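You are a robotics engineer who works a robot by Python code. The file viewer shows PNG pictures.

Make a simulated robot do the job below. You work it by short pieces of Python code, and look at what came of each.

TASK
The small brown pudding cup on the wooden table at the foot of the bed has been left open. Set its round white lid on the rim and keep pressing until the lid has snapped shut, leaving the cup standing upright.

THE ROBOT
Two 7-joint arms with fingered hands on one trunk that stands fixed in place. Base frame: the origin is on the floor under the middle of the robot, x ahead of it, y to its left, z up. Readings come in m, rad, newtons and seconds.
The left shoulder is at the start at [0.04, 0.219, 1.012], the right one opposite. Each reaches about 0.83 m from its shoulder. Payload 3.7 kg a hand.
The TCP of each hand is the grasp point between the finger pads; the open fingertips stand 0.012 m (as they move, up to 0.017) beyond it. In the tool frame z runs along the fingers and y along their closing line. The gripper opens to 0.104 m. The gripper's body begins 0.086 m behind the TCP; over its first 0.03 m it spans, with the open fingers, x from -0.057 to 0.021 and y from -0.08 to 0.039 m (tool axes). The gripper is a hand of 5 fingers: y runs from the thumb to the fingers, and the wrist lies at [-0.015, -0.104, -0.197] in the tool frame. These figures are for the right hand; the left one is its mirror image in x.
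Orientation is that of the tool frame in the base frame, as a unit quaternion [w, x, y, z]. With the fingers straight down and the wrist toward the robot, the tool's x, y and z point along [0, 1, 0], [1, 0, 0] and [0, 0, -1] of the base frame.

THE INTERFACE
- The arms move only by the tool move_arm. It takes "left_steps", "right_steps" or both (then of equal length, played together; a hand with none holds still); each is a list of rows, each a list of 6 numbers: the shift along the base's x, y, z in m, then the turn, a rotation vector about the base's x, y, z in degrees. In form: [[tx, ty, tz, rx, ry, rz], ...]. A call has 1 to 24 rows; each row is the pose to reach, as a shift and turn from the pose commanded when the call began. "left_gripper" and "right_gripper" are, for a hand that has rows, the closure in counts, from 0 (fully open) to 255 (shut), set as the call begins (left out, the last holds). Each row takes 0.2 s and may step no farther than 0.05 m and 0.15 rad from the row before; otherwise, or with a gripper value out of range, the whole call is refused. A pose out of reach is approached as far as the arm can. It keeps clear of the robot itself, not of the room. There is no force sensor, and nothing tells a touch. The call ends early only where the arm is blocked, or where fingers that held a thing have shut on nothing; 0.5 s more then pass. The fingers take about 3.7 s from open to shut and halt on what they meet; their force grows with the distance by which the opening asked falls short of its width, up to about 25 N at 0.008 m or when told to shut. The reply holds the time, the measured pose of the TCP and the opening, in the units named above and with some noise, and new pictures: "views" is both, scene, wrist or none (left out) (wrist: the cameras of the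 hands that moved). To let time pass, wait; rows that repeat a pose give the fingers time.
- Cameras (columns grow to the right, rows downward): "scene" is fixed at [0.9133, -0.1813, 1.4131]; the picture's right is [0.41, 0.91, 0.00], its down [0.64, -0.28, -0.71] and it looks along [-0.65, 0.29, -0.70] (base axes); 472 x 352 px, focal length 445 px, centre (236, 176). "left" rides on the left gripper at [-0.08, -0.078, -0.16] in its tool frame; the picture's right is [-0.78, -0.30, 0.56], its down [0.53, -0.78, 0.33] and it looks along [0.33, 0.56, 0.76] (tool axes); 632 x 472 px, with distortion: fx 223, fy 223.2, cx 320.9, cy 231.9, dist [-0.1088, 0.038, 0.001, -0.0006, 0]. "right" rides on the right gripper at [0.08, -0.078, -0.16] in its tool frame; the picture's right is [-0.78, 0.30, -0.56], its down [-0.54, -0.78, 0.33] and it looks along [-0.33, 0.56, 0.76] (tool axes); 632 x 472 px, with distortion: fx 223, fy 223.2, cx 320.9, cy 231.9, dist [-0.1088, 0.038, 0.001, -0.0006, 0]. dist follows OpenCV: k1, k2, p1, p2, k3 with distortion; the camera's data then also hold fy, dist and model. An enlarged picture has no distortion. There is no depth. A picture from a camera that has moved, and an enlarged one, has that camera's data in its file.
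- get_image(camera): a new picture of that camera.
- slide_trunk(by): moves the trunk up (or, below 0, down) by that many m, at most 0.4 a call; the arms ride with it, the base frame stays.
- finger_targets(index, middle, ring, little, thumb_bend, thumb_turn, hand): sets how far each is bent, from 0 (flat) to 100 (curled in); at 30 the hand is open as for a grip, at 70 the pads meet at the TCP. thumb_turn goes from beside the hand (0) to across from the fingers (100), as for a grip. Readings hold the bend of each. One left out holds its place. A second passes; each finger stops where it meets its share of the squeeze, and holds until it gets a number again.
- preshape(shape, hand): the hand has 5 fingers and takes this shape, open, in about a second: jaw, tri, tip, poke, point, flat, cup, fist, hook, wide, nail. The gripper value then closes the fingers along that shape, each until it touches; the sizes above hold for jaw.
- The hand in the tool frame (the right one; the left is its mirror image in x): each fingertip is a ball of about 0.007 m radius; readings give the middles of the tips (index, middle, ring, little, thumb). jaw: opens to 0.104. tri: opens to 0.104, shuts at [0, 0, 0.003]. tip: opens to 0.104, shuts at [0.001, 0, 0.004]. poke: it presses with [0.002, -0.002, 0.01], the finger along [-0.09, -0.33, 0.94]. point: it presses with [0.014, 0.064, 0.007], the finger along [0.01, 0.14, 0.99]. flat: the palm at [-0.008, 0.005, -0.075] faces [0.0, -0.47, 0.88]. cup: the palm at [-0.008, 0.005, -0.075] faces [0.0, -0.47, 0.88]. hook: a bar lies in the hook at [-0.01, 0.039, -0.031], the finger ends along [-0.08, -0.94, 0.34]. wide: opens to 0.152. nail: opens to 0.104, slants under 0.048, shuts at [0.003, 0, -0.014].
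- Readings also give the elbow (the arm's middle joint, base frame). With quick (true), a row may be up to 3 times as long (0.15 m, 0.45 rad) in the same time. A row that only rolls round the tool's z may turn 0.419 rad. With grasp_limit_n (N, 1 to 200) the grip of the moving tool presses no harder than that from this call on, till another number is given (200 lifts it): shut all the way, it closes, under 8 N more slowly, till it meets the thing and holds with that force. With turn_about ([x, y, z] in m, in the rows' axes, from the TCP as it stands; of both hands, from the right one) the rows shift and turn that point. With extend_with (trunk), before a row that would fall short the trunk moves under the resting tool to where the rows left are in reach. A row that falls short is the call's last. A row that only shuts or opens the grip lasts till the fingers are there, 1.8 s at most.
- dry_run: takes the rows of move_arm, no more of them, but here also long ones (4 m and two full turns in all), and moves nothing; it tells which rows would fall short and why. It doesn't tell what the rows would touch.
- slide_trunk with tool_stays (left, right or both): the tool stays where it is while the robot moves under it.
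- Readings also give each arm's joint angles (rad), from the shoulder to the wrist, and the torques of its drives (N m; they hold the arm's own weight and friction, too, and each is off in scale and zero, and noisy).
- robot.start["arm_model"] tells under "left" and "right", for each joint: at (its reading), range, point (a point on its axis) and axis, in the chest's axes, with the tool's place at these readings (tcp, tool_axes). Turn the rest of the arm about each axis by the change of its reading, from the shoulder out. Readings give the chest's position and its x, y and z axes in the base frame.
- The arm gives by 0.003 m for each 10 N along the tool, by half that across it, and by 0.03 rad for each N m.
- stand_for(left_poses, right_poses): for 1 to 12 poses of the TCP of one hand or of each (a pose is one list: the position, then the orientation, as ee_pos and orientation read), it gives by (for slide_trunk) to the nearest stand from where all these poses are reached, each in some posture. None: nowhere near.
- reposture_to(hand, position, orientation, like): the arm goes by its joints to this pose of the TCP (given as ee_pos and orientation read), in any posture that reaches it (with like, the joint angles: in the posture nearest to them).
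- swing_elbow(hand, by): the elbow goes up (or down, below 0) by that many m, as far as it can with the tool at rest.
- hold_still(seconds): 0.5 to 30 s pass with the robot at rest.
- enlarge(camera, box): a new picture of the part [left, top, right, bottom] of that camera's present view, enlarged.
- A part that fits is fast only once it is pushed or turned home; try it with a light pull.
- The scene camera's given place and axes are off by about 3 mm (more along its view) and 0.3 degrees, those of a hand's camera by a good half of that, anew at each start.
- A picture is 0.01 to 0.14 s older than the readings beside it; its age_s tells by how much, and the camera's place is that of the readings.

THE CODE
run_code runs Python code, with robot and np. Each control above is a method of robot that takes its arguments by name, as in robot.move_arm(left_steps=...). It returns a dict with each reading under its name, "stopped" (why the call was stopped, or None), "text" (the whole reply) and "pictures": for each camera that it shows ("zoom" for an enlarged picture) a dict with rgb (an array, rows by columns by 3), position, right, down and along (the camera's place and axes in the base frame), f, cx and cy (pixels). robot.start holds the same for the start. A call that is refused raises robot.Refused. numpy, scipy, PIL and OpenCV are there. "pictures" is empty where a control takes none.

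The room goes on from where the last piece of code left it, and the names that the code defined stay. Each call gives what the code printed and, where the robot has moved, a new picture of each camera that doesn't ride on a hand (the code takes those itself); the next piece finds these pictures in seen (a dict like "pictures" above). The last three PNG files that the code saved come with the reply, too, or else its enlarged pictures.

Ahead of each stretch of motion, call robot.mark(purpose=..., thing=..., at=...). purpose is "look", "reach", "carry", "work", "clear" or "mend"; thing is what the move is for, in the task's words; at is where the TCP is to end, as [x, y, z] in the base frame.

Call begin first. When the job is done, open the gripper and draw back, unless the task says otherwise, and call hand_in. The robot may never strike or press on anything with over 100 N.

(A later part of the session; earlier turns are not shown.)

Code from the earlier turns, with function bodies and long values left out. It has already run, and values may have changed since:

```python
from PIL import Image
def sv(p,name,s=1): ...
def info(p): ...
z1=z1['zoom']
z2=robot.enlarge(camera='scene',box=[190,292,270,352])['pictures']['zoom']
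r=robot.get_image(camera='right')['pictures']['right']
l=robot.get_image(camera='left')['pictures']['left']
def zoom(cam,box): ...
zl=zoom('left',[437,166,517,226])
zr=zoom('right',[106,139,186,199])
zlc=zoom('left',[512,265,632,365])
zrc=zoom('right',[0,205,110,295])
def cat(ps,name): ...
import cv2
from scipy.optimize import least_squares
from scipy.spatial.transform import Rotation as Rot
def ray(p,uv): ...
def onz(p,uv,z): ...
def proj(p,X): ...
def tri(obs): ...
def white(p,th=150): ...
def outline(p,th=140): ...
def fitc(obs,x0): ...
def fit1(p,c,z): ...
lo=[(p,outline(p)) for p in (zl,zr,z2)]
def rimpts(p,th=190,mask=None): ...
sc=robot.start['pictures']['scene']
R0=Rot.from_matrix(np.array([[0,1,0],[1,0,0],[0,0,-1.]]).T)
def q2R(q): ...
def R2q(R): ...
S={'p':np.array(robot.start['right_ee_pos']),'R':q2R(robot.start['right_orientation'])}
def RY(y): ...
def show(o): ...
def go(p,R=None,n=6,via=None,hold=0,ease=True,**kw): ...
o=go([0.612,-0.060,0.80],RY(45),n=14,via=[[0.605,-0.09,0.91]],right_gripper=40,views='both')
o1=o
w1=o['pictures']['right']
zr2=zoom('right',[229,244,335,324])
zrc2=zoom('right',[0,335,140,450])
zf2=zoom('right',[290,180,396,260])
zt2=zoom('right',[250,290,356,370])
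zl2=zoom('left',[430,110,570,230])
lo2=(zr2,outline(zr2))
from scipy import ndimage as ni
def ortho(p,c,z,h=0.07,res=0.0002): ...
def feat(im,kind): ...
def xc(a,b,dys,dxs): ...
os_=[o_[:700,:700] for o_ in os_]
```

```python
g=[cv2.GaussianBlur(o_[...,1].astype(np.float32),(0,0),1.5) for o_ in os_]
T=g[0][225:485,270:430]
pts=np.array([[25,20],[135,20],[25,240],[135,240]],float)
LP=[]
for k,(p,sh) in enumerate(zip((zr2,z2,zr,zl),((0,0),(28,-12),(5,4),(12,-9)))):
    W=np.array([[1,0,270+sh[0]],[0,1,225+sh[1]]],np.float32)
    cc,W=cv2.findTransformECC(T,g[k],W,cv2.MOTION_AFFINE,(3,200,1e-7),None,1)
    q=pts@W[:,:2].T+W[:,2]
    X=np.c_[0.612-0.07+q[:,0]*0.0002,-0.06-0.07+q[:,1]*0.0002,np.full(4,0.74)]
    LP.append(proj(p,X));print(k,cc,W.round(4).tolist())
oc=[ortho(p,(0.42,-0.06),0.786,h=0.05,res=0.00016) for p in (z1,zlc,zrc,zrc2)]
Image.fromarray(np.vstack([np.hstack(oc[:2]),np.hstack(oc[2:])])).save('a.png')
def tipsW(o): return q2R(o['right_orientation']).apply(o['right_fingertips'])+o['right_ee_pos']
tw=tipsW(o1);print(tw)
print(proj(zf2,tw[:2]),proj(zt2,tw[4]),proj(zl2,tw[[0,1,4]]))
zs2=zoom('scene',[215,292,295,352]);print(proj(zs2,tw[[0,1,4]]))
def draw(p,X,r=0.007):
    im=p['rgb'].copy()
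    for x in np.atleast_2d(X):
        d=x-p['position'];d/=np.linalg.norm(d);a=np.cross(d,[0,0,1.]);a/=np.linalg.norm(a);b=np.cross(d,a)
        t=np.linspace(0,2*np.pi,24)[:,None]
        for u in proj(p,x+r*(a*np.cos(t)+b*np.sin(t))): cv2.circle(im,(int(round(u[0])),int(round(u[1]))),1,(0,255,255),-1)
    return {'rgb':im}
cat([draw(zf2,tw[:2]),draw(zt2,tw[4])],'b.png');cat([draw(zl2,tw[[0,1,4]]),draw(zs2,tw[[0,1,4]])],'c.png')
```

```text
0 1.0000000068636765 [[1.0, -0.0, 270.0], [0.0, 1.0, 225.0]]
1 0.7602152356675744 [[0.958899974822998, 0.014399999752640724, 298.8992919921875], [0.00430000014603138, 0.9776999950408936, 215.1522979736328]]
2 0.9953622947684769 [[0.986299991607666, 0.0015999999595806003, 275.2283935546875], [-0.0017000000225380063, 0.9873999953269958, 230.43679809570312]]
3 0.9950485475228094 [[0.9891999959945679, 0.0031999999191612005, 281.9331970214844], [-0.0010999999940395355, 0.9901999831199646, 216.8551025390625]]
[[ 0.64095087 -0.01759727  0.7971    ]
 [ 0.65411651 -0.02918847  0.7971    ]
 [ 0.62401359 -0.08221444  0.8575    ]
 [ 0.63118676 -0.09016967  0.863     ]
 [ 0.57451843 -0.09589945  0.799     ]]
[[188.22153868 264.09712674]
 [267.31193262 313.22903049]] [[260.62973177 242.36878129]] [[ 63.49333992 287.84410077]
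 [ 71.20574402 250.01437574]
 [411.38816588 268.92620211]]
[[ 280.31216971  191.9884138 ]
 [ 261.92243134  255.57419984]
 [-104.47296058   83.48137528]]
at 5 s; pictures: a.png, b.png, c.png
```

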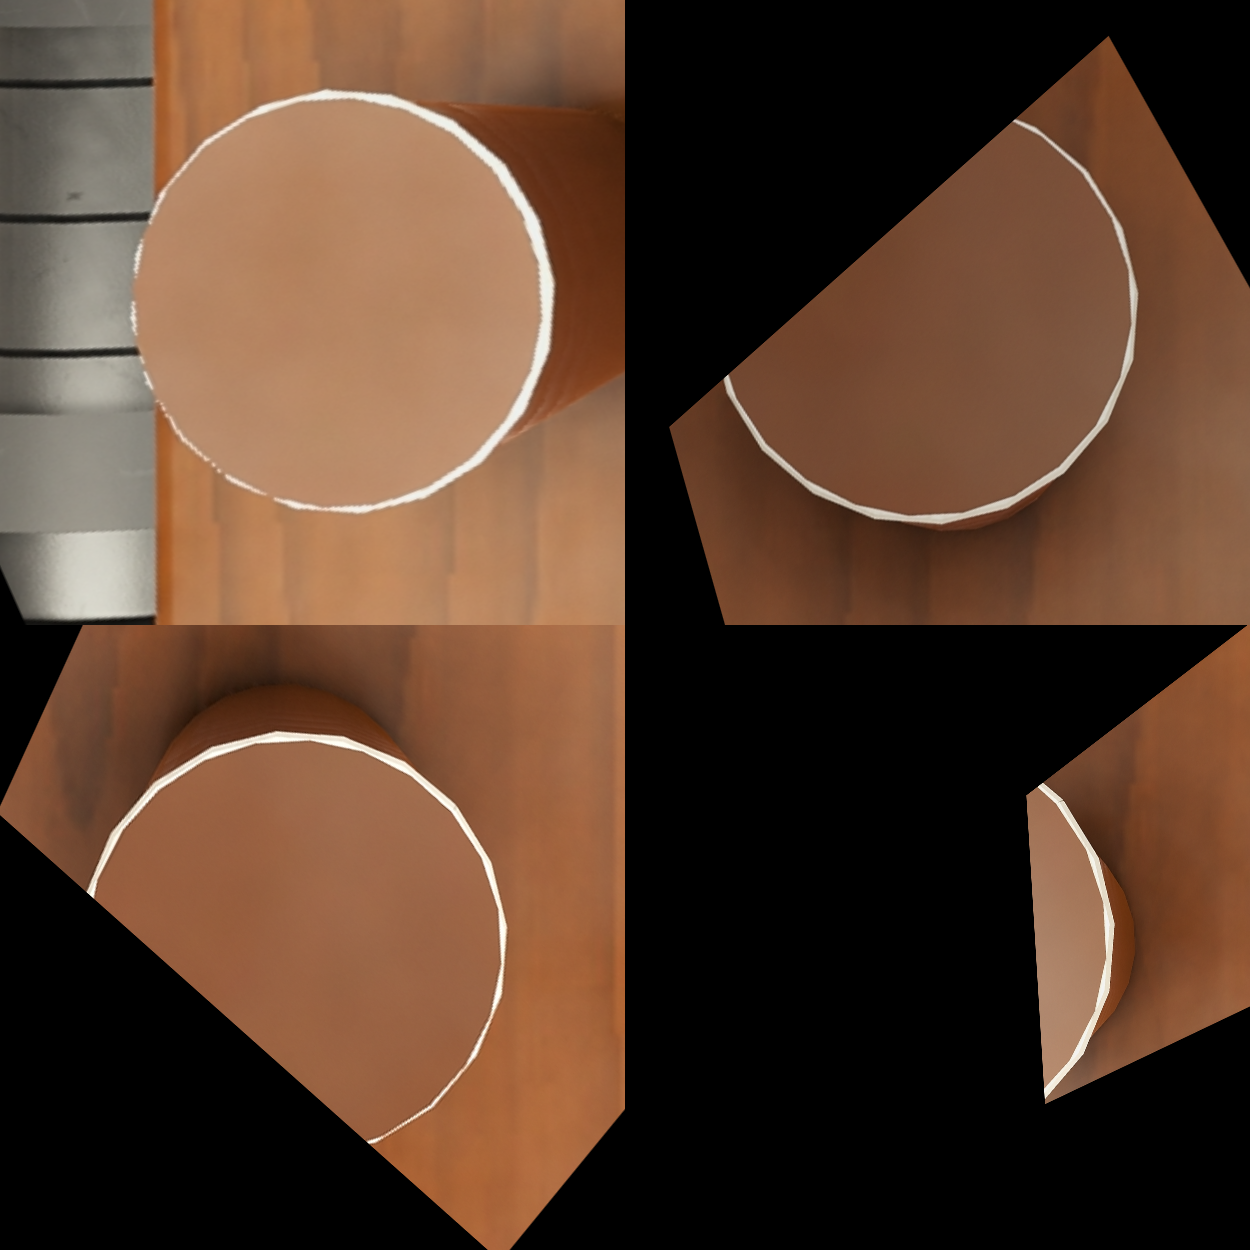

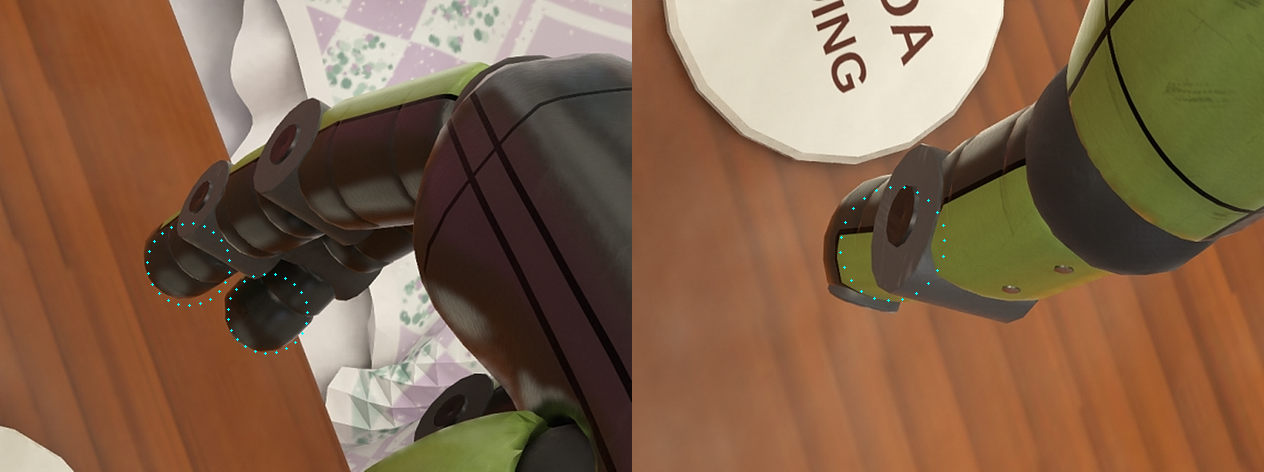

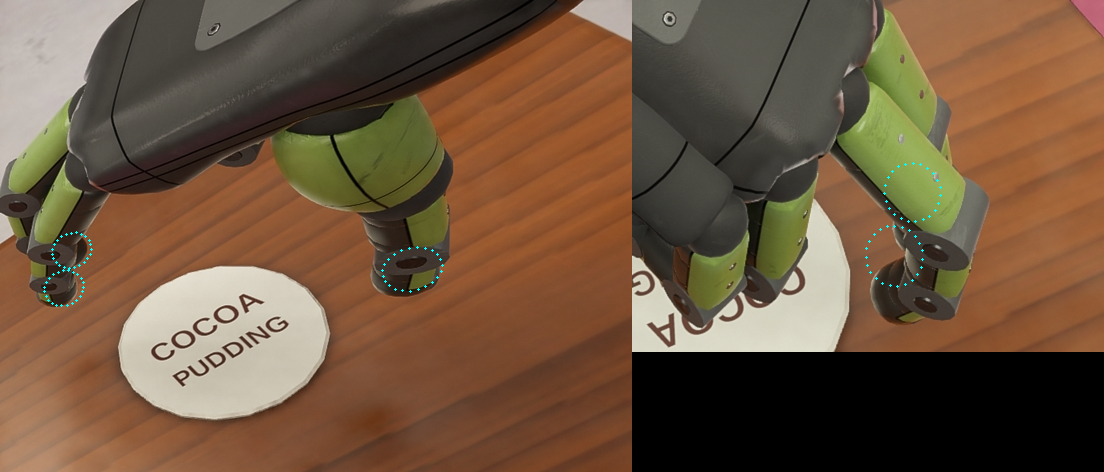

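```python
def corr(p,e):
    q=dict(p);M=np.stack([p['right'],p['down'],p['along']],1)
    M2=M@Rot.from_rotvec(e[3:]).as_matrix()
    q['position']=p['position']+M@e[:3];q['right'],q['down'],q['along']=M2.T;return q
# scene view of the lettering, masked
W=np.array([[0.98,0,299],[0,0.98,215]],np.float32)
mk2=ni.binary_erosion(os_[1].sum(2)>0,iterations=8).astype(np.uint8)
cc,W=cv2.findTransformECC(T,g[1],W,cv2.MOTION_AFFINE,(3,200,1e-7),mk2,1);print(cc,W)
q=pts@W[:,:2].T+W[:,2];LP[1]=proj(z2,np.c_[0.542+q[:,0]*0.0002,-0.13+q[:,1]*0.0002,np.full(4,0.74)])
def rimout(p,th,c=(0.418,-0.059),z=0.786):
    P=rimpts(p,th);X=onz(p,P,z)[:,:2]-c;rr=np.hypot(*X.T);k=(rr>0.028)&(rr<0.037)
    P,X,rr=P[k],X[k],rr[k];a=(np.degrees(np.arctan2(X[:,1],X[:,0]))//4).astype(int);out=[]
    h,w=p['rgb'].shape[:2]
    for b in np.unique(a):
        i=np.nonzero(a==b)[0];u=P[i[np.argmax(rr[i])]]
        if 4<u[0]<w-5 and 4<u[1]<h-5: out.append(u)
    return np.array(out)
c_s=rimout(z1,185,(0.425,-0.0617));c_s=c_s[(c_s[:,1]>100)|(c_s[:,0]>250)]
CO=[(z1,0,c_s),(zlc,1,rimout(zlc,130)),(zrc,2,rimout(zrc,150)),(zrc2,2,rimout(zrc2,150))]
FT=[(zf2,2,0,(184,259)),(zf2,2,1,(266,312)),(zt2,2,4,(252,238)),(zl2,1,0,(57,288)),(zl2,1,1,(67,250)),(zl2,1,4,(405,271)),(zs2,0,1,(267,294))]
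PO=[[(zr2,2,LP[0][i]),(z2,0,LP[1][i]),(zr,2,LP[2][i]),(zl,1,LP[3][i])] for i in range(4)]
PO2=[[(sc,0,(246,231)),(l,1,(487,346))],[(sc,0,(335,341)),(l,1,(381,218)),(r,2,(89,95)),(w1,2,(290.5,161.5))],[(w1,2,(392,377)),(r,2,(250,185)),(l,1,(528,99))],[(sc,0,(442,266)),(w1,2,(216,19))]]
def rd(p,uv,X): return np.cross(X-p['position'],ray(p,uv)[0])
def res(x):
    E=x[:18].reshape(3,6);out=[E[0,:3]/0.003,E[0,3:]/0.005,E[1,:3]/0.0015,E[1,3:]/0.003,E[2,:3]/0.0015,E[2,3:]/0.003]
    zl_=x[18];cup=x[19:23];L=x[23:31].reshape(4,2);Q=x[31:].reshape(-1,3)
    for i,ob in enumerate(PO):
        for p,k,uv in ob: out.append(rd(corr(p,E[k]),uv,np.r_[L[i],zl_])/0.0006)
    for i,ob in enumerate(PO2):
        for p,k,uv in ob: out.append(rd(corr(p,E[k]),uv,Q[i])/0.0015)
        out.append([(Q[i,2]-zl_+0.0045)/0.002])
    for p,k,i,uv in FT: out.append(rd(corr(p,E[k]),uv,tw[i])/0.001)
    for p,k,c in CO: out.append((np.linalg.norm(onz(corr(p,E[k]),c,cup[2])[:,:2]-cup[:2],axis=1)-cup[3])/0.0015)
    return np.concatenate(out)
x0=np.r_[np.zeros(18),0.742,0.418,-0.06,0.786,0.033,np.concatenate([onz(zr2,u,0.742)[0,:2] for u in LP[0]]),np.concatenate([tri([(p,u) for p,k,u in ob])[0] for ob in PO2])]
s=least_squares(res,x0,x_scale=0.001);E=s.x[:18].reshape(3,6)
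sd=np.sqrt(np.diag(np.linalg.inv(s.jac.T@s.jac)))
print(s.cost,len(s.fun));print(E.round(4));print(s.x[18:23],sd[18:23]);print(s.x[31:].reshape(-1,3))
for (p,c),k in zip(lo+[lo2],(1,2,0,2)): print(fit1(corr(p,E[k]),c,s.x[18]-0.0015))
```

```text
0.9947136875613954 [[ 9.7724038e-01  4.5241471e-03  2.9909161e+02]
 [-1.7433567e-03  9.8088759e-01  2.1508002e+02]]
11.894067880794301 342
[[-0.0005 -0.0034  0.0012  0.007  -0.0025 -0.0019]
 [ 0.0004  0.0003 -0.0019 -0.002   0.0008  0.0005]
 [ 0.0015  0.0008  0.      0.0003 -0.0029  0.0001]]
[ 0.74488178  0.4158917  -0.06057964  0.78928221  0.03378366] [0.00096463 0.00046816 0.00047063 0.00110702 0.0001426 ]
[[ 0.41911219  0.05468234  0.7408562 ]
 [ 0.67623085  0.09160422  0.74070427]
 [ 0.71327747 -0.22564519  0.73980019]
 [ 0.63477229  0.34678725  0.74127567]]
(array([ 0.60979239, -0.06046013,  0.03553316]), np.float64(0.00015406641275629338))
(array([ 0.60937287, -0.06055203,  0.03547876]), np.float64(0.00015721510693052123))
(array([ 0.60969894, -0.06020661,  0.0354397 ]), np.float64(0.0002621304919126219))
(array([ 0.60953746, -0.05998096,  0.03544176]), np.float64(0.00028523735319868854))
at 5 s; pictures: none, as the robot has not moved
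```

```python
CUP=s.x[19:23].copy()
robot.mark(purpose='reach',thing='round white lid',at=[0.6095,-0.0605,0.751])
o=go([0.6096,-0.0613,0.7510],n=7,right_gripper=50)
za=zoom('right',[250,200,370,350]);zb=zoom('left',[437,166,517,226])
tw_=tipsW(o);print(tw_)
cat([za,zb],'a.png')
```

```text
stopped None
clock 6.4
right_ee_pos [0.6096, -0.0593, 0.7541]
right_orientation [0.0, 0.385, 0.923, 0.0]
right_width 0.0835
right_bend [38.0, 38.0, 95.0, 96.0, 38.0, 98.0]
right_fingertips [[0.0097, 0.0495, 0.0038], [-0.0088, 0.0489, 0.0043], [-0.0253, -0.0073, -0.0563], [-0.036, -0.0078, -0.0618], [-0.0001, -0.0501, 0.0021]]
right_joint angles [1.131, 0.382, -0.998, 1.29, 1.091, -1.159, -0.058]
right_joint torques [18.55, 1.13, 6.01, 2.69, 0.01, 0.6, 0.01]
chest position [0.0019, 0.0007, 1.0118]
[[ 0.63794985 -0.01757919  0.7503    ]
 [ 0.65054001 -0.03114746  0.7498    ]
 [ 0.62221359 -0.08241444  0.8104    ]
 [ 0.62938676 -0.09036967  0.8159    ]
 [ 0.57406927 -0.0946212   0.752     ]]
at 6 s; pictures: scene, a.png
```

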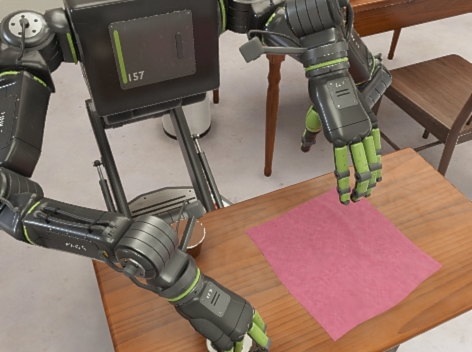

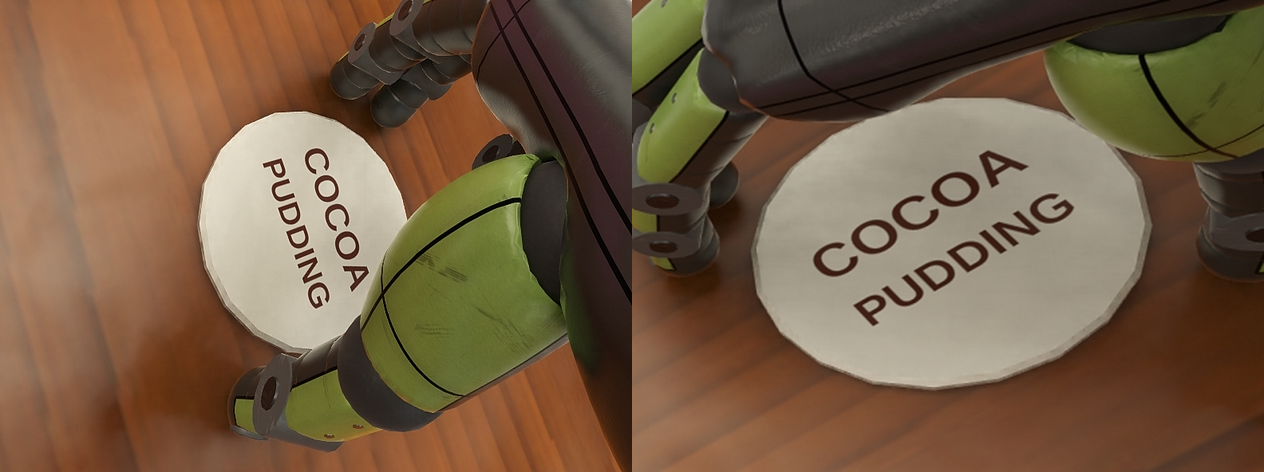

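```python
for i in range(3):
    oo=robot.get_image(camera='right');print(oo['text'][:900] if i==0 else '');print(info(oo['pictures']['right'])['position'])
print(za['position'],zr2['position'],w1['position'])
AM=robot.start['arm_model']['right']
def fk(q):
    Rm=np.eye(3);t=np.zeros(3);P=[];A=[]
    for i in range(7):
        p=np.array(AM['point'][i]);a=np.array(AM['axis'][i]);P.append(Rm@p+t);A.append(Rm@a)
        Ri=Rot.from_rotvec(a*(q[i]-AM['at'][i])).as_matrix();t=t+Rm@(p-Ri@p);Rm=Rm@Ri
    tcp=Rm@AM['tcp']+t
    return tcp,np.array([np.cross(a,tcp-p) for a,p in zip(A,P)]),np.array(P),np.array(A)
for k in (o1,o):
    t,J,_,_=fk(k['right_joint angles']);print(t+k['chest position'],J[:,2].round(3),k['right_joint torques'])
zc=zoom('left',[425,180,465,210]);zd=zoom('left',[495,180,535,210])
cat([draw(corr(zc,E[1]),tw_[:2]),draw(corr(zd,E[1]),tw_[4])],'a.png')
```

```text
taken
[ 0.4973 -0.0587  0.914 ]

[ 0.4973 -0.0587  0.914 ]

[ 0.4973 -0.0587  0.914 ]
[ 0.4973 -0.0587  0.914 ] [ 0.4994 -0.0579  0.9625] [ 0.4994 -0.0579  0.9625]
[ 0.6098192  -0.0576471   0.80511116] [ 0.57  -0.055  0.349  0.171  0.017  0.105  0.009] [19.68, 1.04, 6.23, 2.39, 0.1, 0.5, 0.0]
[ 0.60736182 -0.05846651  0.75706857] [ 0.567 -0.067  0.345  0.191  0.019  0.104  0.009] [18.55, 1.13, 6.01, 2.69, 0.01, 0.6, 0.01]
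at 6 s; pictures: a.png
```

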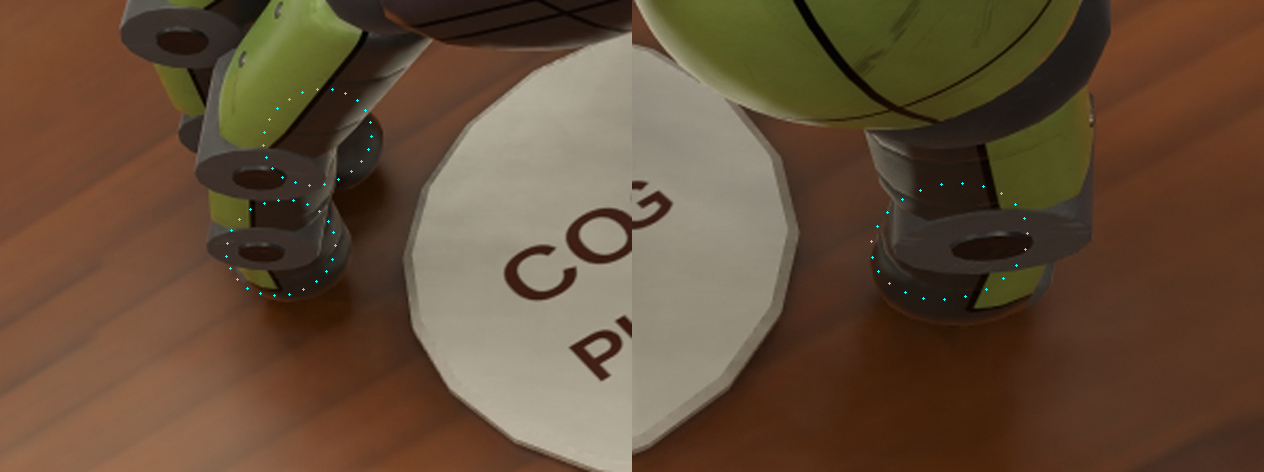

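```python
o=go([0.6096,-0.0613,0.7490],n=2)
o=go(S['p'],n=1,right_gripper=255,grasp_limit_n=8)
za=zoom('right',[250,200,370,350]);zb=zoom('left',[425,160,535,230])
print(za['position']);print(tipsW(o))
cat([za,zb],'a.png')
```

```text
stopped None
clock 7.1
right_ee_pos [0.6089, -0.0609, 0.751]
right_orientation [0.002, 0.385, 0.923, 0.002]
right_width 0.0833
right_bend [38.0, 38.0, 95.0, 96.0, 38.0, 98.0]
right_fingertips [[0.0097, 0.0495, 0.0038], [-0.0088, 0.0489, 0.0043], [-0.0253, -0.0073, -0.0563], [-0.036, -0.0078, -0.0618], [-0.0001, -0.0501, 0.0021]]
right_joint angles [1.129, 0.382, -0.998, 1.288, 1.089, -1.154, -0.063]
right_joint torques [17.37, 1.42, 5.77, 1.95, 0.02, 0.46, -0.11]
chest position [0.0016, 0.0008, 1.0118]
stopped None
clock 9.0
right_ee_pos [0.609, -0.0599, 0.7523]
right_orientation [0.001, 0.385, 0.923, 0.0]
right_width 0.0579
right_bend [47.0, 50.0, 98.0, 99.0, 48.0, 100.0]
right_fingertips [[0.0091, 0.0366, 0.004], [-0.0087, 0.0336, 0.0028], [-0.0257, -0.0069, -0.0606], [-0.0356, -0.0072, -0.0659], [0.0001, -0.0368, 0.003]]
right_joint angles [1.131, 0.38, -0.998, 1.285, 1.091, -1.159, -0.061]
right_joint torques [16.35, 0.62, 4.43, 1.46, 0.06, 0.14, -0.14]
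chest position [0.0027, 0.0009, 1.0114]
[ 0.4977 -0.0584  0.9138]
[[ 0.62861263 -0.02768501  0.74831139]
 [ 0.63900259 -0.04244355  0.74954193]
 [ 0.62206738 -0.08297057  0.812942  ]
 [ 0.62880999 -0.09021251  0.81826003]
 [ 0.5827851  -0.08572358  0.74927149]]
at 9 s; pictures: scene, a.png
```

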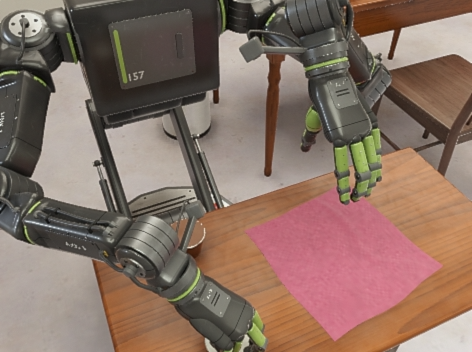

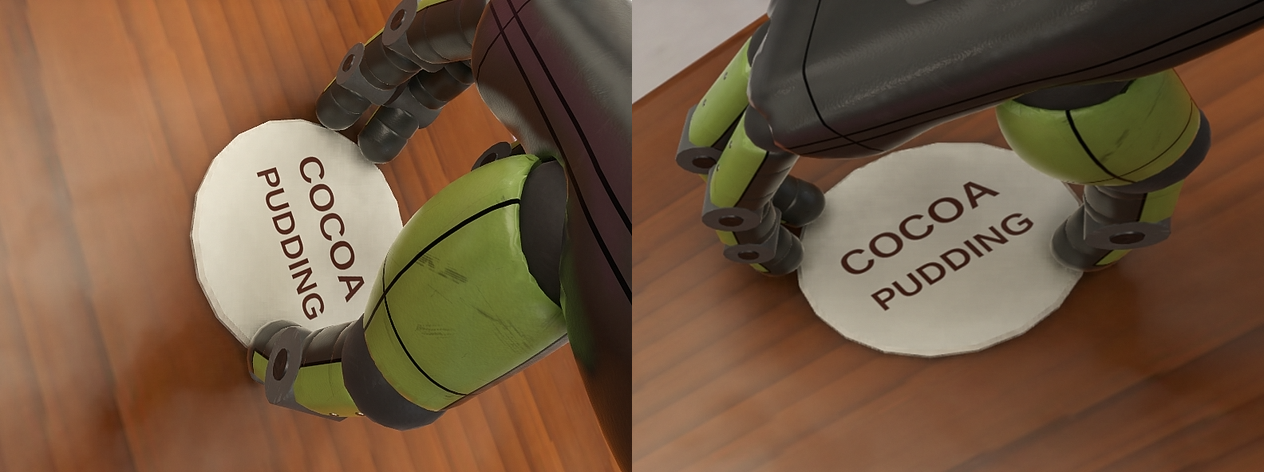

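```python
robot.mark(purpose='mend',thing='round white lid',at=[0.6095,-0.0605,0.747])
o=go([0.6096,-0.0613,0.7510],n=2,hold=2,right_gripper=52)
za=zoom('right',[250,200,370,350]);zb=zoom('left',[425,160,535,230])
print(za['position']);print(tipsW(o))
cat([za,zb],'a.png')
def textpose(p,z,c=(0.61,-0.06),init=None):
    im=ortho(p,c,z)[:700,:700];gg=cv2.GaussianBlur(im[...,1].astype(np.float32),(0,0),1.5)
    m=cv2.matchTemplate(gg,T,cv2.TM_CCOEFF_NORMED);_,mx,_,loc=cv2.minMaxLoc(m)
    W=np.array([[1,0,loc[0]],[0,1,loc[1]]],np.float32)
    wm=(im[...,2]>100)&(im[...,2]>0.75*im[...,0]);wm=ni.binary_erosion(ni.binary_closing(wm,iterations=8),iterations=4).astype(np.uint8)
    cc,W=cv2.findTransformECC(T,gg,W,cv2.MOTION_AFFINE,(3,200,1e-7),wm,1)
    q=pts@W[:,:2].T+W[:,2];X=np.c_[c[0]-0.07+q[:,0]*0.0002,c[1]-0.07+q[:,1]*0.0002]
    return cc,X.mean(0).round(4),W[:,:2].round(4).tolist()
for p,k in ((zr2,2),(zr,2),(za,2),(zl,1),(zb,1)): print(textpose(corr(p,E[k]),0.743))
```

```text
stopped None
clock 10.3
right_ee_pos [0.6086, -0.06, 0.7526]
right_orientation [0.0, 0.385, 0.923, -0.001]
right_width 0.0845
right_bend [38.0, 38.0, 95.0, 96.0, 37.0, 98.0]
right_fingertips [[0.0092, 0.0476, 0.0036], [-0.0088, 0.0492, 0.0047], [-0.0251, -0.0071, -0.057], [-0.0372, -0.0072, -0.0614], [0.0, -0.0532, 0.0022]]
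right_joint angles [1.133, 0.382, -0.997, 1.288, 1.091, -1.162, -0.059]
right_joint torques [18.06, 1.11, 5.85, 2.48, 0.08, 0.53, -0.05]
chest position [0.0032, 0.0008, 1.0114]
[ 0.4976 -0.0585  0.9143]
[[ 0.6359487  -0.01997805  0.74890507]
 [ 0.64974954 -0.03164513  0.74781598]
 [ 0.62125888 -0.08272637  0.80963231]
 [ 0.62970472 -0.09138686  0.81404181]
 [ 0.57079439 -0.09743526  0.7504982 ]]
(0.9998929047563456, array([ 0.611, -0.06 ]), [[0.986299991607666, -0.0006000000284984708], [0.0010999999940395355, 0.9876000285148621]])
(0.9953591114726908, array([ 0.6108, -0.0596]), [[0.9804999828338623, 0.0017999999690800905], [-0.0010999999940395355, 0.9830999970436096]])
(0.9882008228243391, array([ 0.5945, -0.0759]), [[0.9830999970436096, 0.023800000548362732], [-0.02160000056028366, 0.9842000007629395]])
(0.9950330148386312, array([ 0.6112, -0.0609]), [[0.982699990272522, 0.002899999963119626], [-0.0, 0.984499990940094]])
(0.9862262964545567, array([ 0.5931, -0.0757]), [[0.9819999933242798, 0.026100000366568565], [-0.024000000208616257, 0.9825999736785889]])
at 10 s; pictures: scene, a.png
```

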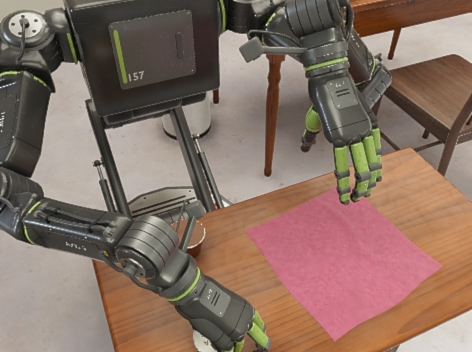

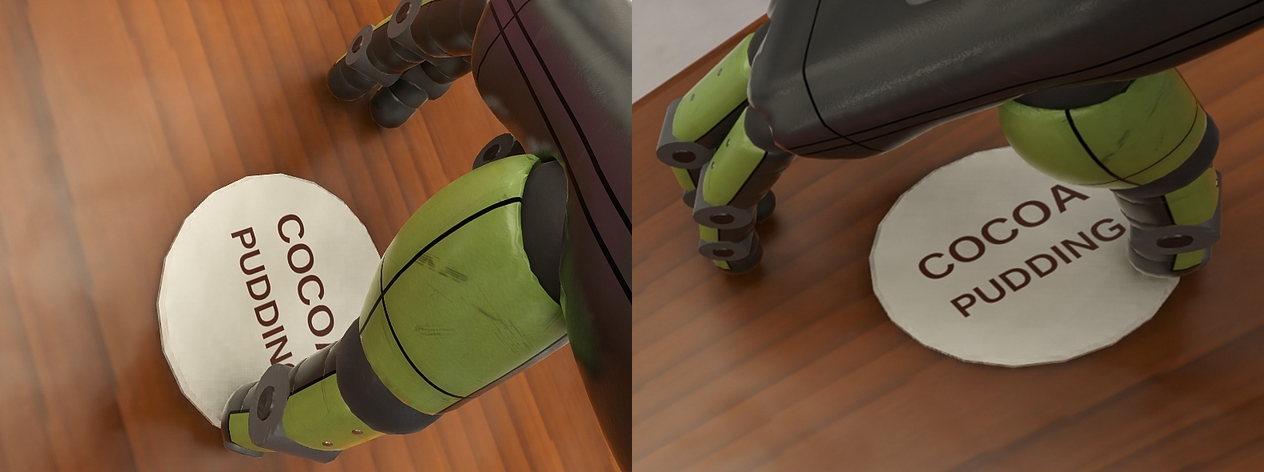

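```python
robot.mark(purpose='mend',thing='round white lid',at=[0.594,-0.076,0.749])
o=go([0.5946,-0.0770,0.7465],n=9,via=[[0.6096,-0.0613,0.768],[0.5946,-0.077,0.766],[0.5946,-0.077,0.762]])
za=zoom('right',[250,200,370,350]);zb=zoom('left',[440,165,550,235])
print(za['position']);print(tipsW(o))
cat([za,zb],'a.png')
for p,k in ((za,2),(zb,1)): print(textpose(corr(p,E[k]),0.743))
```

```text
stopped None
clock 12.4
right_ee_pos [0.5944, -0.076, 0.751]
right_orientation [0.002, 0.385, 0.923, 0.004]
right_width 0.0845
right_bend [38.0, 38.0, 95.0, 96.0, 37.0, 98.0]
right_fingertips [[0.0092, 0.0476, 0.0036], [-0.0088, 0.0492, 0.0047], [-0.0251, -0.0071, -0.057], [-0.0372, -0.0072, -0.0614], [-0.0004, -0.049, 0.0026]]
right_joint angles [1.093, 0.449, -0.983, 1.388, 1.089, -1.164, -0.038]
right_joint torques [14.54, 1.68, 4.82, 1.81, -0.05, 0.06, -0.12]
chest position [0.0027, 0.0006, 1.0114]
[ 0.4818 -0.0751  0.9109]
[[ 0.62177446 -0.03595151  0.74781922]
 [ 0.63558351 -0.04761022  0.74674456]
 [ 0.60662921 -0.09916451  0.80794973]
 [ 0.61504185 -0.10785887  0.81235607]
 [ 0.55988109 -0.11074396  0.74796315]]
(0.976714219770985, array([ 0.5968, -0.0735]), [[0.9779000282287598, 0.027400000020861626], [-0.02590000070631504, 0.9805999994277954]])
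(0.9772730531908491, array([ 0.5957, -0.073 ]), [[0.9810000061988831, 0.03150000050663948], [-0.02889999933540821, 0.9828000068664551]])
at 12 s; pictures: scene, a.png
```

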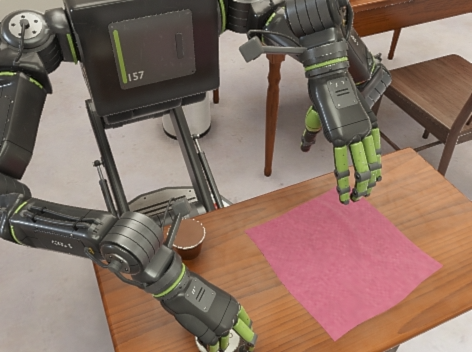

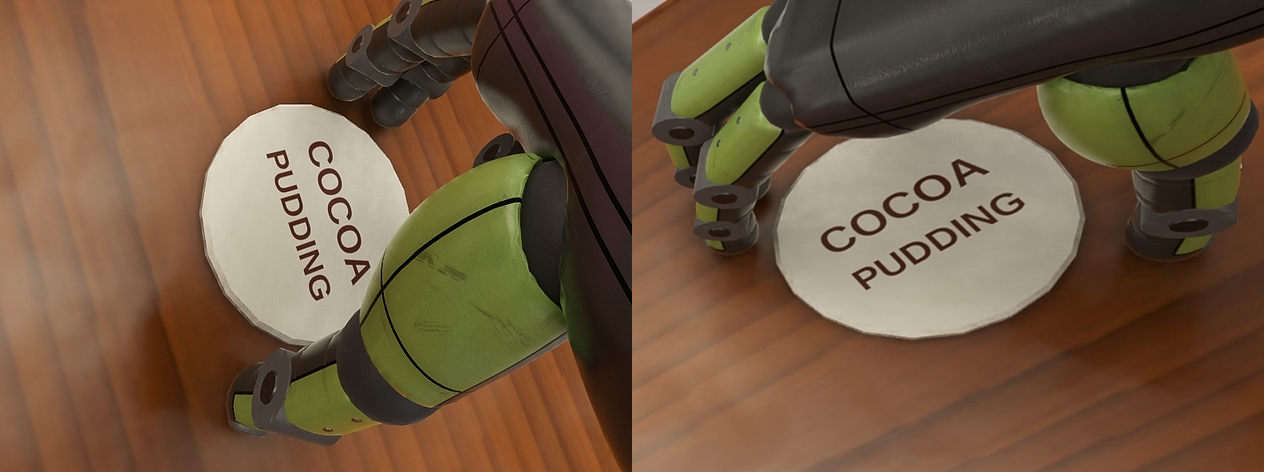

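```python
RG=Rot.from_rotvec(np.radians(0.4)*np.array([0.7071,-0.7071,0]))*RY(45)
robot.mark(purpose='reach',thing='round white lid',at=[0.595,-0.075,0.750])
o=go([0.5952,-0.0762,0.7463],RG,n=1,hold=7,right_gripper=255,grasp_limit_n=5)
def chk(box=[440,165,550,235]):
    global za,zb
    za=zoom('right',[250,200,370,350]);zb=zoom('left',box)
    print(za['position']);print(tipsW(S['o']).round(4))
    cat([za,zb],'a.png')
chk()
for p,k in ((za,2),(zb,1)): print(textpose(corr(p,E[k]),0.743))
```

```text
stopped None
clock 14.5
right_ee_pos [0.5943, -0.0746, 0.7511]
right_orientation [0.002, 0.385, 0.923, 0.004]
right_width 0.0638
right_bend [48.0, 48.0, 98.0, 99.0, 44.0, 99.0]
right_fingertips [[0.0093, 0.0364, 0.0043], [-0.0091, 0.0363, 0.0042], [-0.0241, -0.0075, -0.0603], [-0.0359, -0.0085, -0.0651], [0.0, -0.0431, 0.0034]]
right_joint angles [1.094, 0.447, -0.983, 1.384, 1.089, -1.164, -0.038]
right_joint torques [14.92, 1.01, 4.21, 1.26, -0.11, 0.25, -0.16]
chest position [0.0023, 0.0007, 1.0114]
[ 0.4822 -0.0743  0.9123]
[[ 0.6137 -0.0424  0.7471]
 [ 0.6265 -0.0555  0.7472]
 [ 0.6055 -0.0974  0.8113]
 [ 0.6131 -0.1065  0.8161]
 [ 0.5637 -0.1049  0.7473]]
(0.9797655265086719, array([ 0.5955, -0.0774]), [[0.9866999983787537, 0.015699999406933784], [-0.01489999983459711, 0.9887999892234802]])
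(0.981981975585091, array([ 0.5929, -0.077 ]), [[0.9810000061988831, 0.020899999886751175], [-0.017799999564886093, 0.9829000234603882]])
at 14 s; pictures: scene, a.png
```

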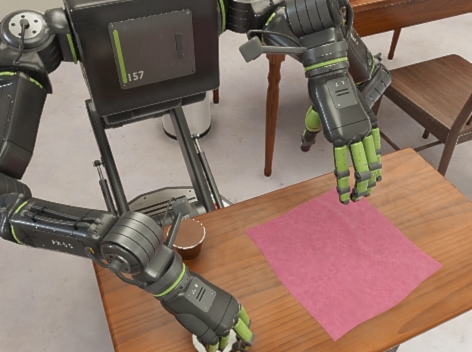

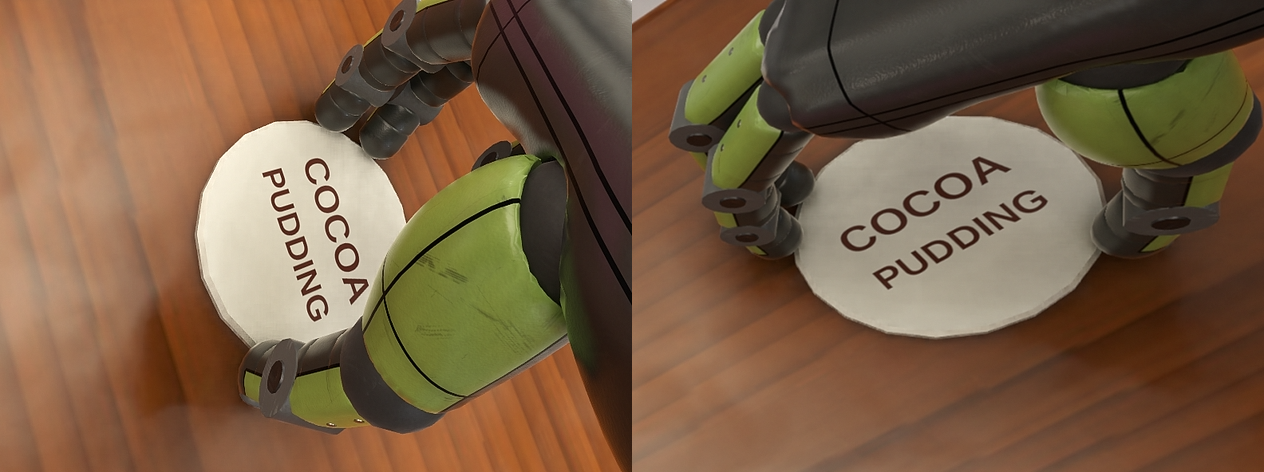

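```python
robot.mark(purpose='carry',thing='round white lid',at=[0.418,-0.058,0.80])
o=go([0.5952,-0.0762,0.775],n=7)
chk([440,150,550,220])
```

```text
stopped stopped in row 5 (right hand): the held thing left the tool; the commanded pose is now the measured one
clock 15.7
right_ee_pos [0.5943, -0.0746, 0.7691]
right_orientation [0.002, 0.385, 0.923, 0.004]
right_width 0.0416
right_bend [55.0, 55.0, 96.0, 97.0, 52.0, 100.0]
right_fingertips [[0.0094, 0.0264, 0.0044], [-0.009, 0.0262, 0.0037], [-0.025, -0.0074, -0.0566], [-0.0365, -0.0074, -0.0642], [-0.0006, -0.0291, 0.0028]]
right_joint angles [1.121, 0.449, -0.97, 1.4, 1.1, -1.201, -0.026]
right_joint torques [18.31, 0.73, 6.28, 2.1, 0.15, 0.49, -0.04]
chest position [0.0031, 0.0006, 1.0114]
[ 0.4811 -0.075   0.9293]
[[ 0.6065 -0.0493  0.7649]
 [ 0.6193 -0.0625  0.7656]
 [ 0.6062 -0.0979  0.8256]
 [ 0.6143 -0.1061  0.8333]
 [ 0.5741 -0.0955  0.766 ]]
at 17 s; pictures: scene, a.png
```

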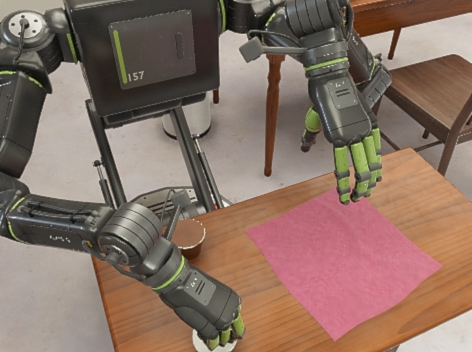

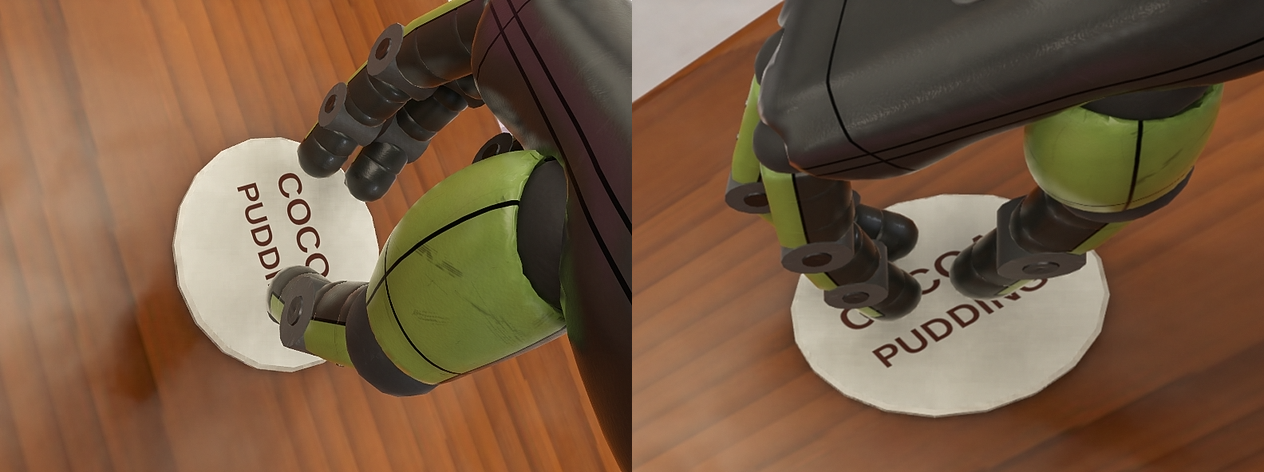

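```python
S['p']=np.array(o['right_ee_pos']);S['R']=q2R(o['right_orientation'])
w=robot.get_image(camera='right')['pictures']['right'];print(w['position'])
u=proj(corr(w,E[2]),[0.705,-0.215,0.739])[0];print(u)
kr=zoom('right',[int(u[0])-40,int(u[1])-30,int(u[0])+40,int(u[1])+30])
kl=zoom('left',[488,75,568,135])
cat([kr,kl],'a.png')
t1=zoom('right',[280,225,350,295]);t2=zoom('left',[455,170,525,215]);t3=zoom('scene',[190,300,260,352])
cat([t1,t2,t3],'b.png')
for yaw in (45,35):
    rows=[[*(np.array(t)-S['p']),0,0,yaw-45] for t in ([0.65,-0.14,0.752],[0.70,-0.208,0.752],[0.70,-0.208,0.742],[0.70,-0.208,0.79])]
    print(robot.dry_run(right_steps=rows)['text'])
```

```text
[ 0.4811 -0.075   0.9293]
[409.06790931 356.29338167]
every row is in reach
right fingertips at the last pose, as now bent (base frame): [[0.699, -0.197, 0.786], [0.714, -0.207, 0.786], [0.712, -0.231, 0.845], [0.719, -0.24, 0.851], [0.692, -0.216, 0.787]]
every row is in reach
right fingertips at the last pose, as now bent (base frame): [[0.701, -0.197, 0.786], [0.714, -0.209, 0.786], [0.708, -0.233, 0.845], [0.713, -0.243, 0.851], [0.691, -0.215, 0.787]]
at 17 s; pictures: scene, a.png, b.png
```

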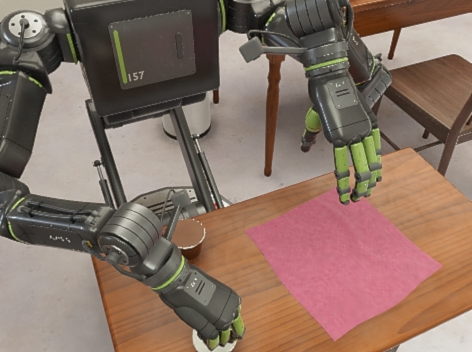

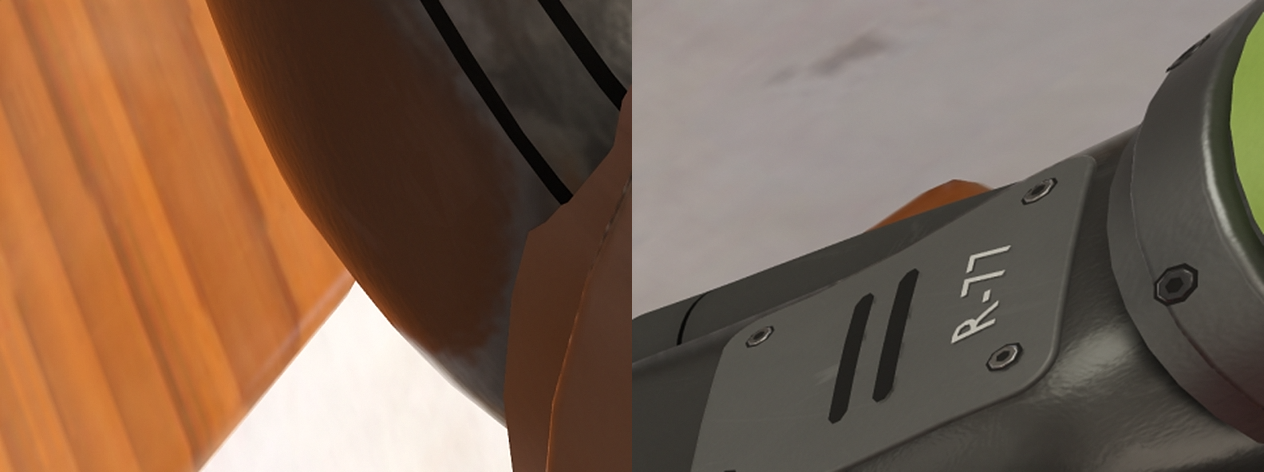

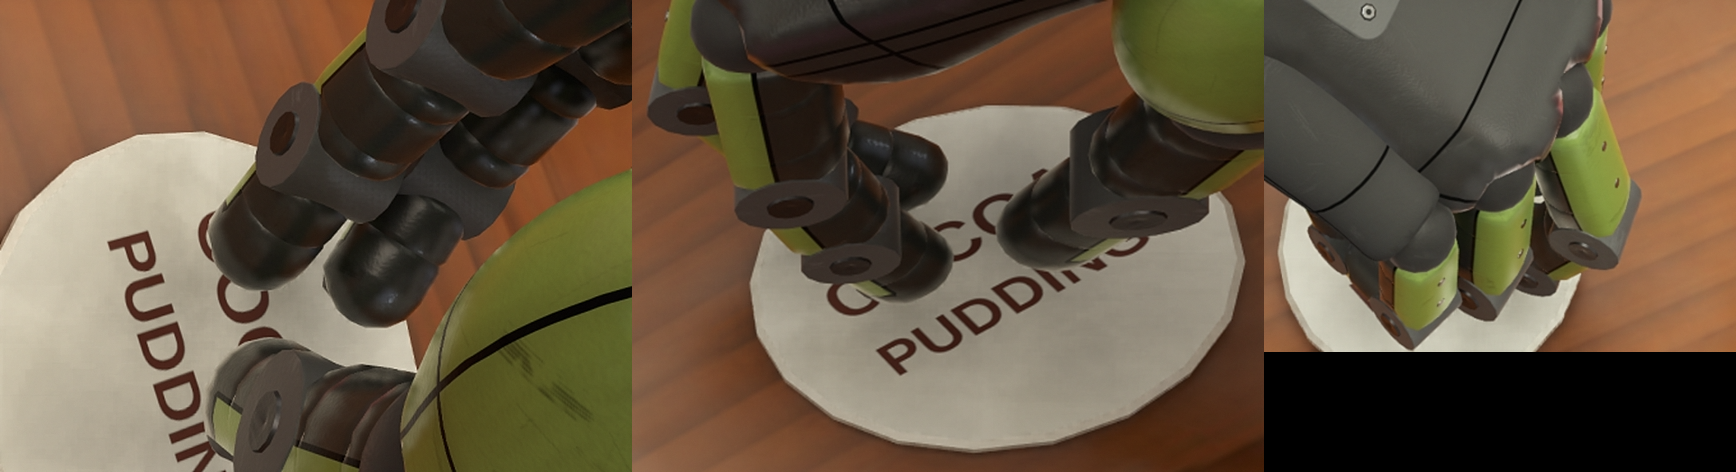

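```python
def grid(im,c,h,res,step=0.01):
    im=im.copy()
    for x in np.arange(np.ceil((c[0]-h)/step),(c[0]+h)/step)*step:
        u=int((x-c[0]+h)/res);cv2.line(im,(u,0),(u,12),(0,0,255),1);cv2.putText(im,'%d'%round(x*1000),(u-12,24),0,0.35,(0,0,255))
        for y in np.arange(np.ceil((c[1]-h)/step),(c[1]+h)/step)*step:
            v=int((y-c[1]+h)/res);cv2.circle(im,(u,v),1,(0,255,255),-1);cv2.putText(im,'%d'%round(y*1000),(0,v+4),0,0.35,(0,0,255))
    return im
c=(0.68,-0.19)
ims=[grid(ortho(corr(p,E[k]),c,0.739,h=0.06,res=0.0002)[:600,:600],c,0.06,0.0002) for p,k in ((w1,2),(r,2),(kl,1),(kr,2))]
Image.fromarray(np.vstack([np.hstack(ims[:2]),np.hstack(ims[2:])])).save('a.png')
k1=zoom('scene',[90,292,170,352]);k2=zoom('scene',[385,130,465,190]);k3=zoom('scene',[70,230,150,290])
cat([k1,k2,k3],'b.png')
for p,k in ((za,2),(zb,1)):
    cs=outline(p,120);P=onz(corr(p,E[k]),cs,0.742)[:,:2]
    ss=least_squares(lambda x:np.linalg.norm(P-x,axis=1)-0.0355,[0.594,-0.077],loss='cauchy',f_scale=0.0005);print(ss.x)
```

```text
[ 0.59302565 -0.07855565]
[ 0.59244418 -0.07710926]
at 17 s; pictures: a.png, b.png
```

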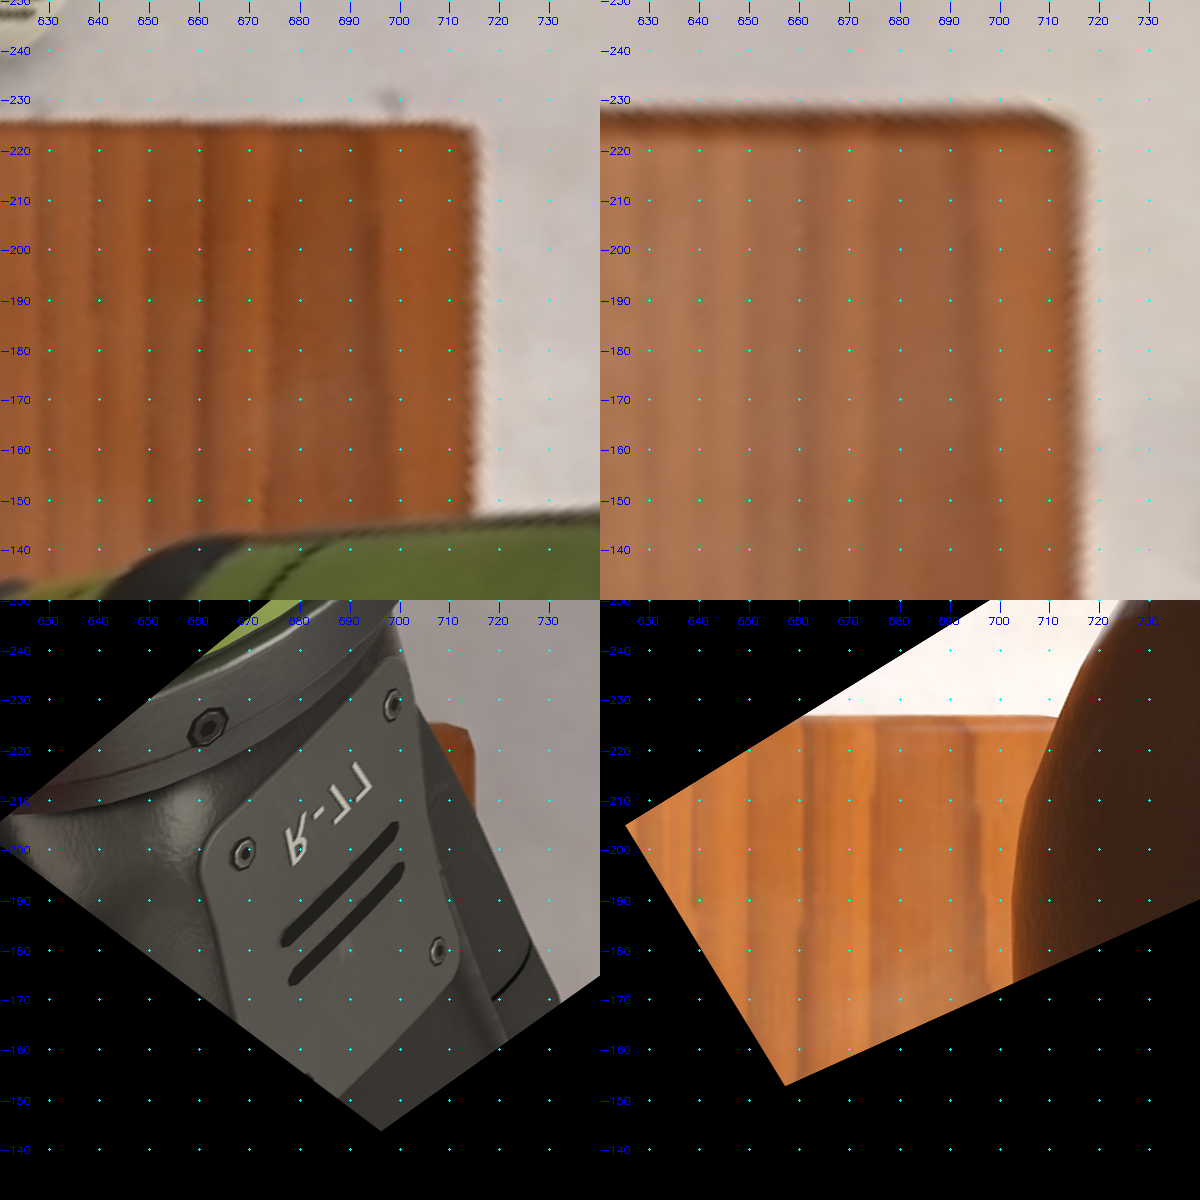

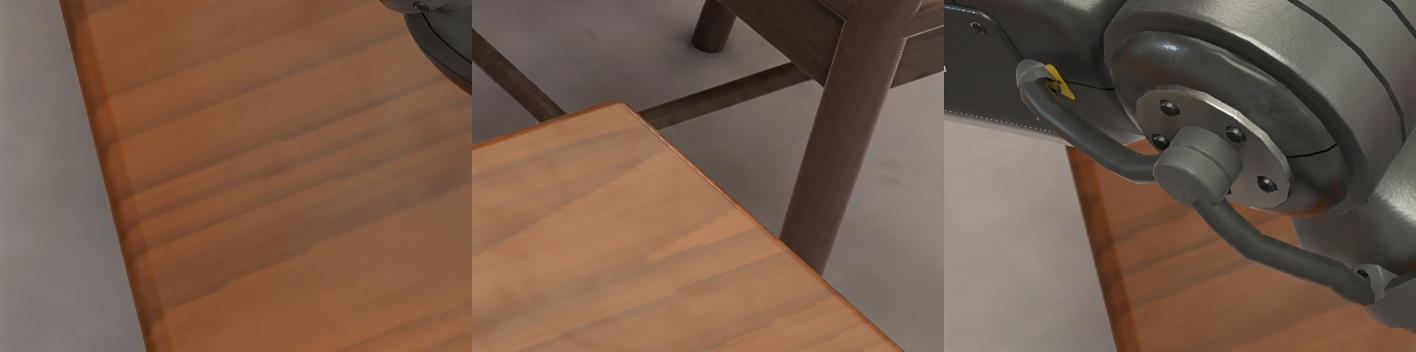

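```python
robot.mark(purpose='mend',thing='round white lid',at=[0.695,-0.205,0.754])
o=go([0.5905,-0.0755,0.7515],RY(45),n=4,right_gripper=215)
```

```text
stopped None
clock 18.0
right_ee_pos [0.5906, -0.0759, 0.7564]
right_orientation [0.004, 0.385, 0.923, 0.0]
right_width 0.0158
right_bend [63.0, 64.0, 95.0, 96.0, 64.0, 100.0]
right_fingertips [[0.0091, 0.0162, 0.0038], [-0.0089, 0.0146, 0.0041], [-0.0248, -0.0074, -0.055], [-0.0357, -0.0077, -0.0612], [-0.0003, -0.0159, 0.0036]]
right_joint angles [1.096, 0.452, -0.977, 1.403, 1.086, -1.182, -0.026]
right_joint torques [13.0, 1.14, 3.84, 1.06, -0.05, 0.15, -0.21]
chest position [0.0021, -0.0003, 1.011]
at 18 s; pictures: scene
```

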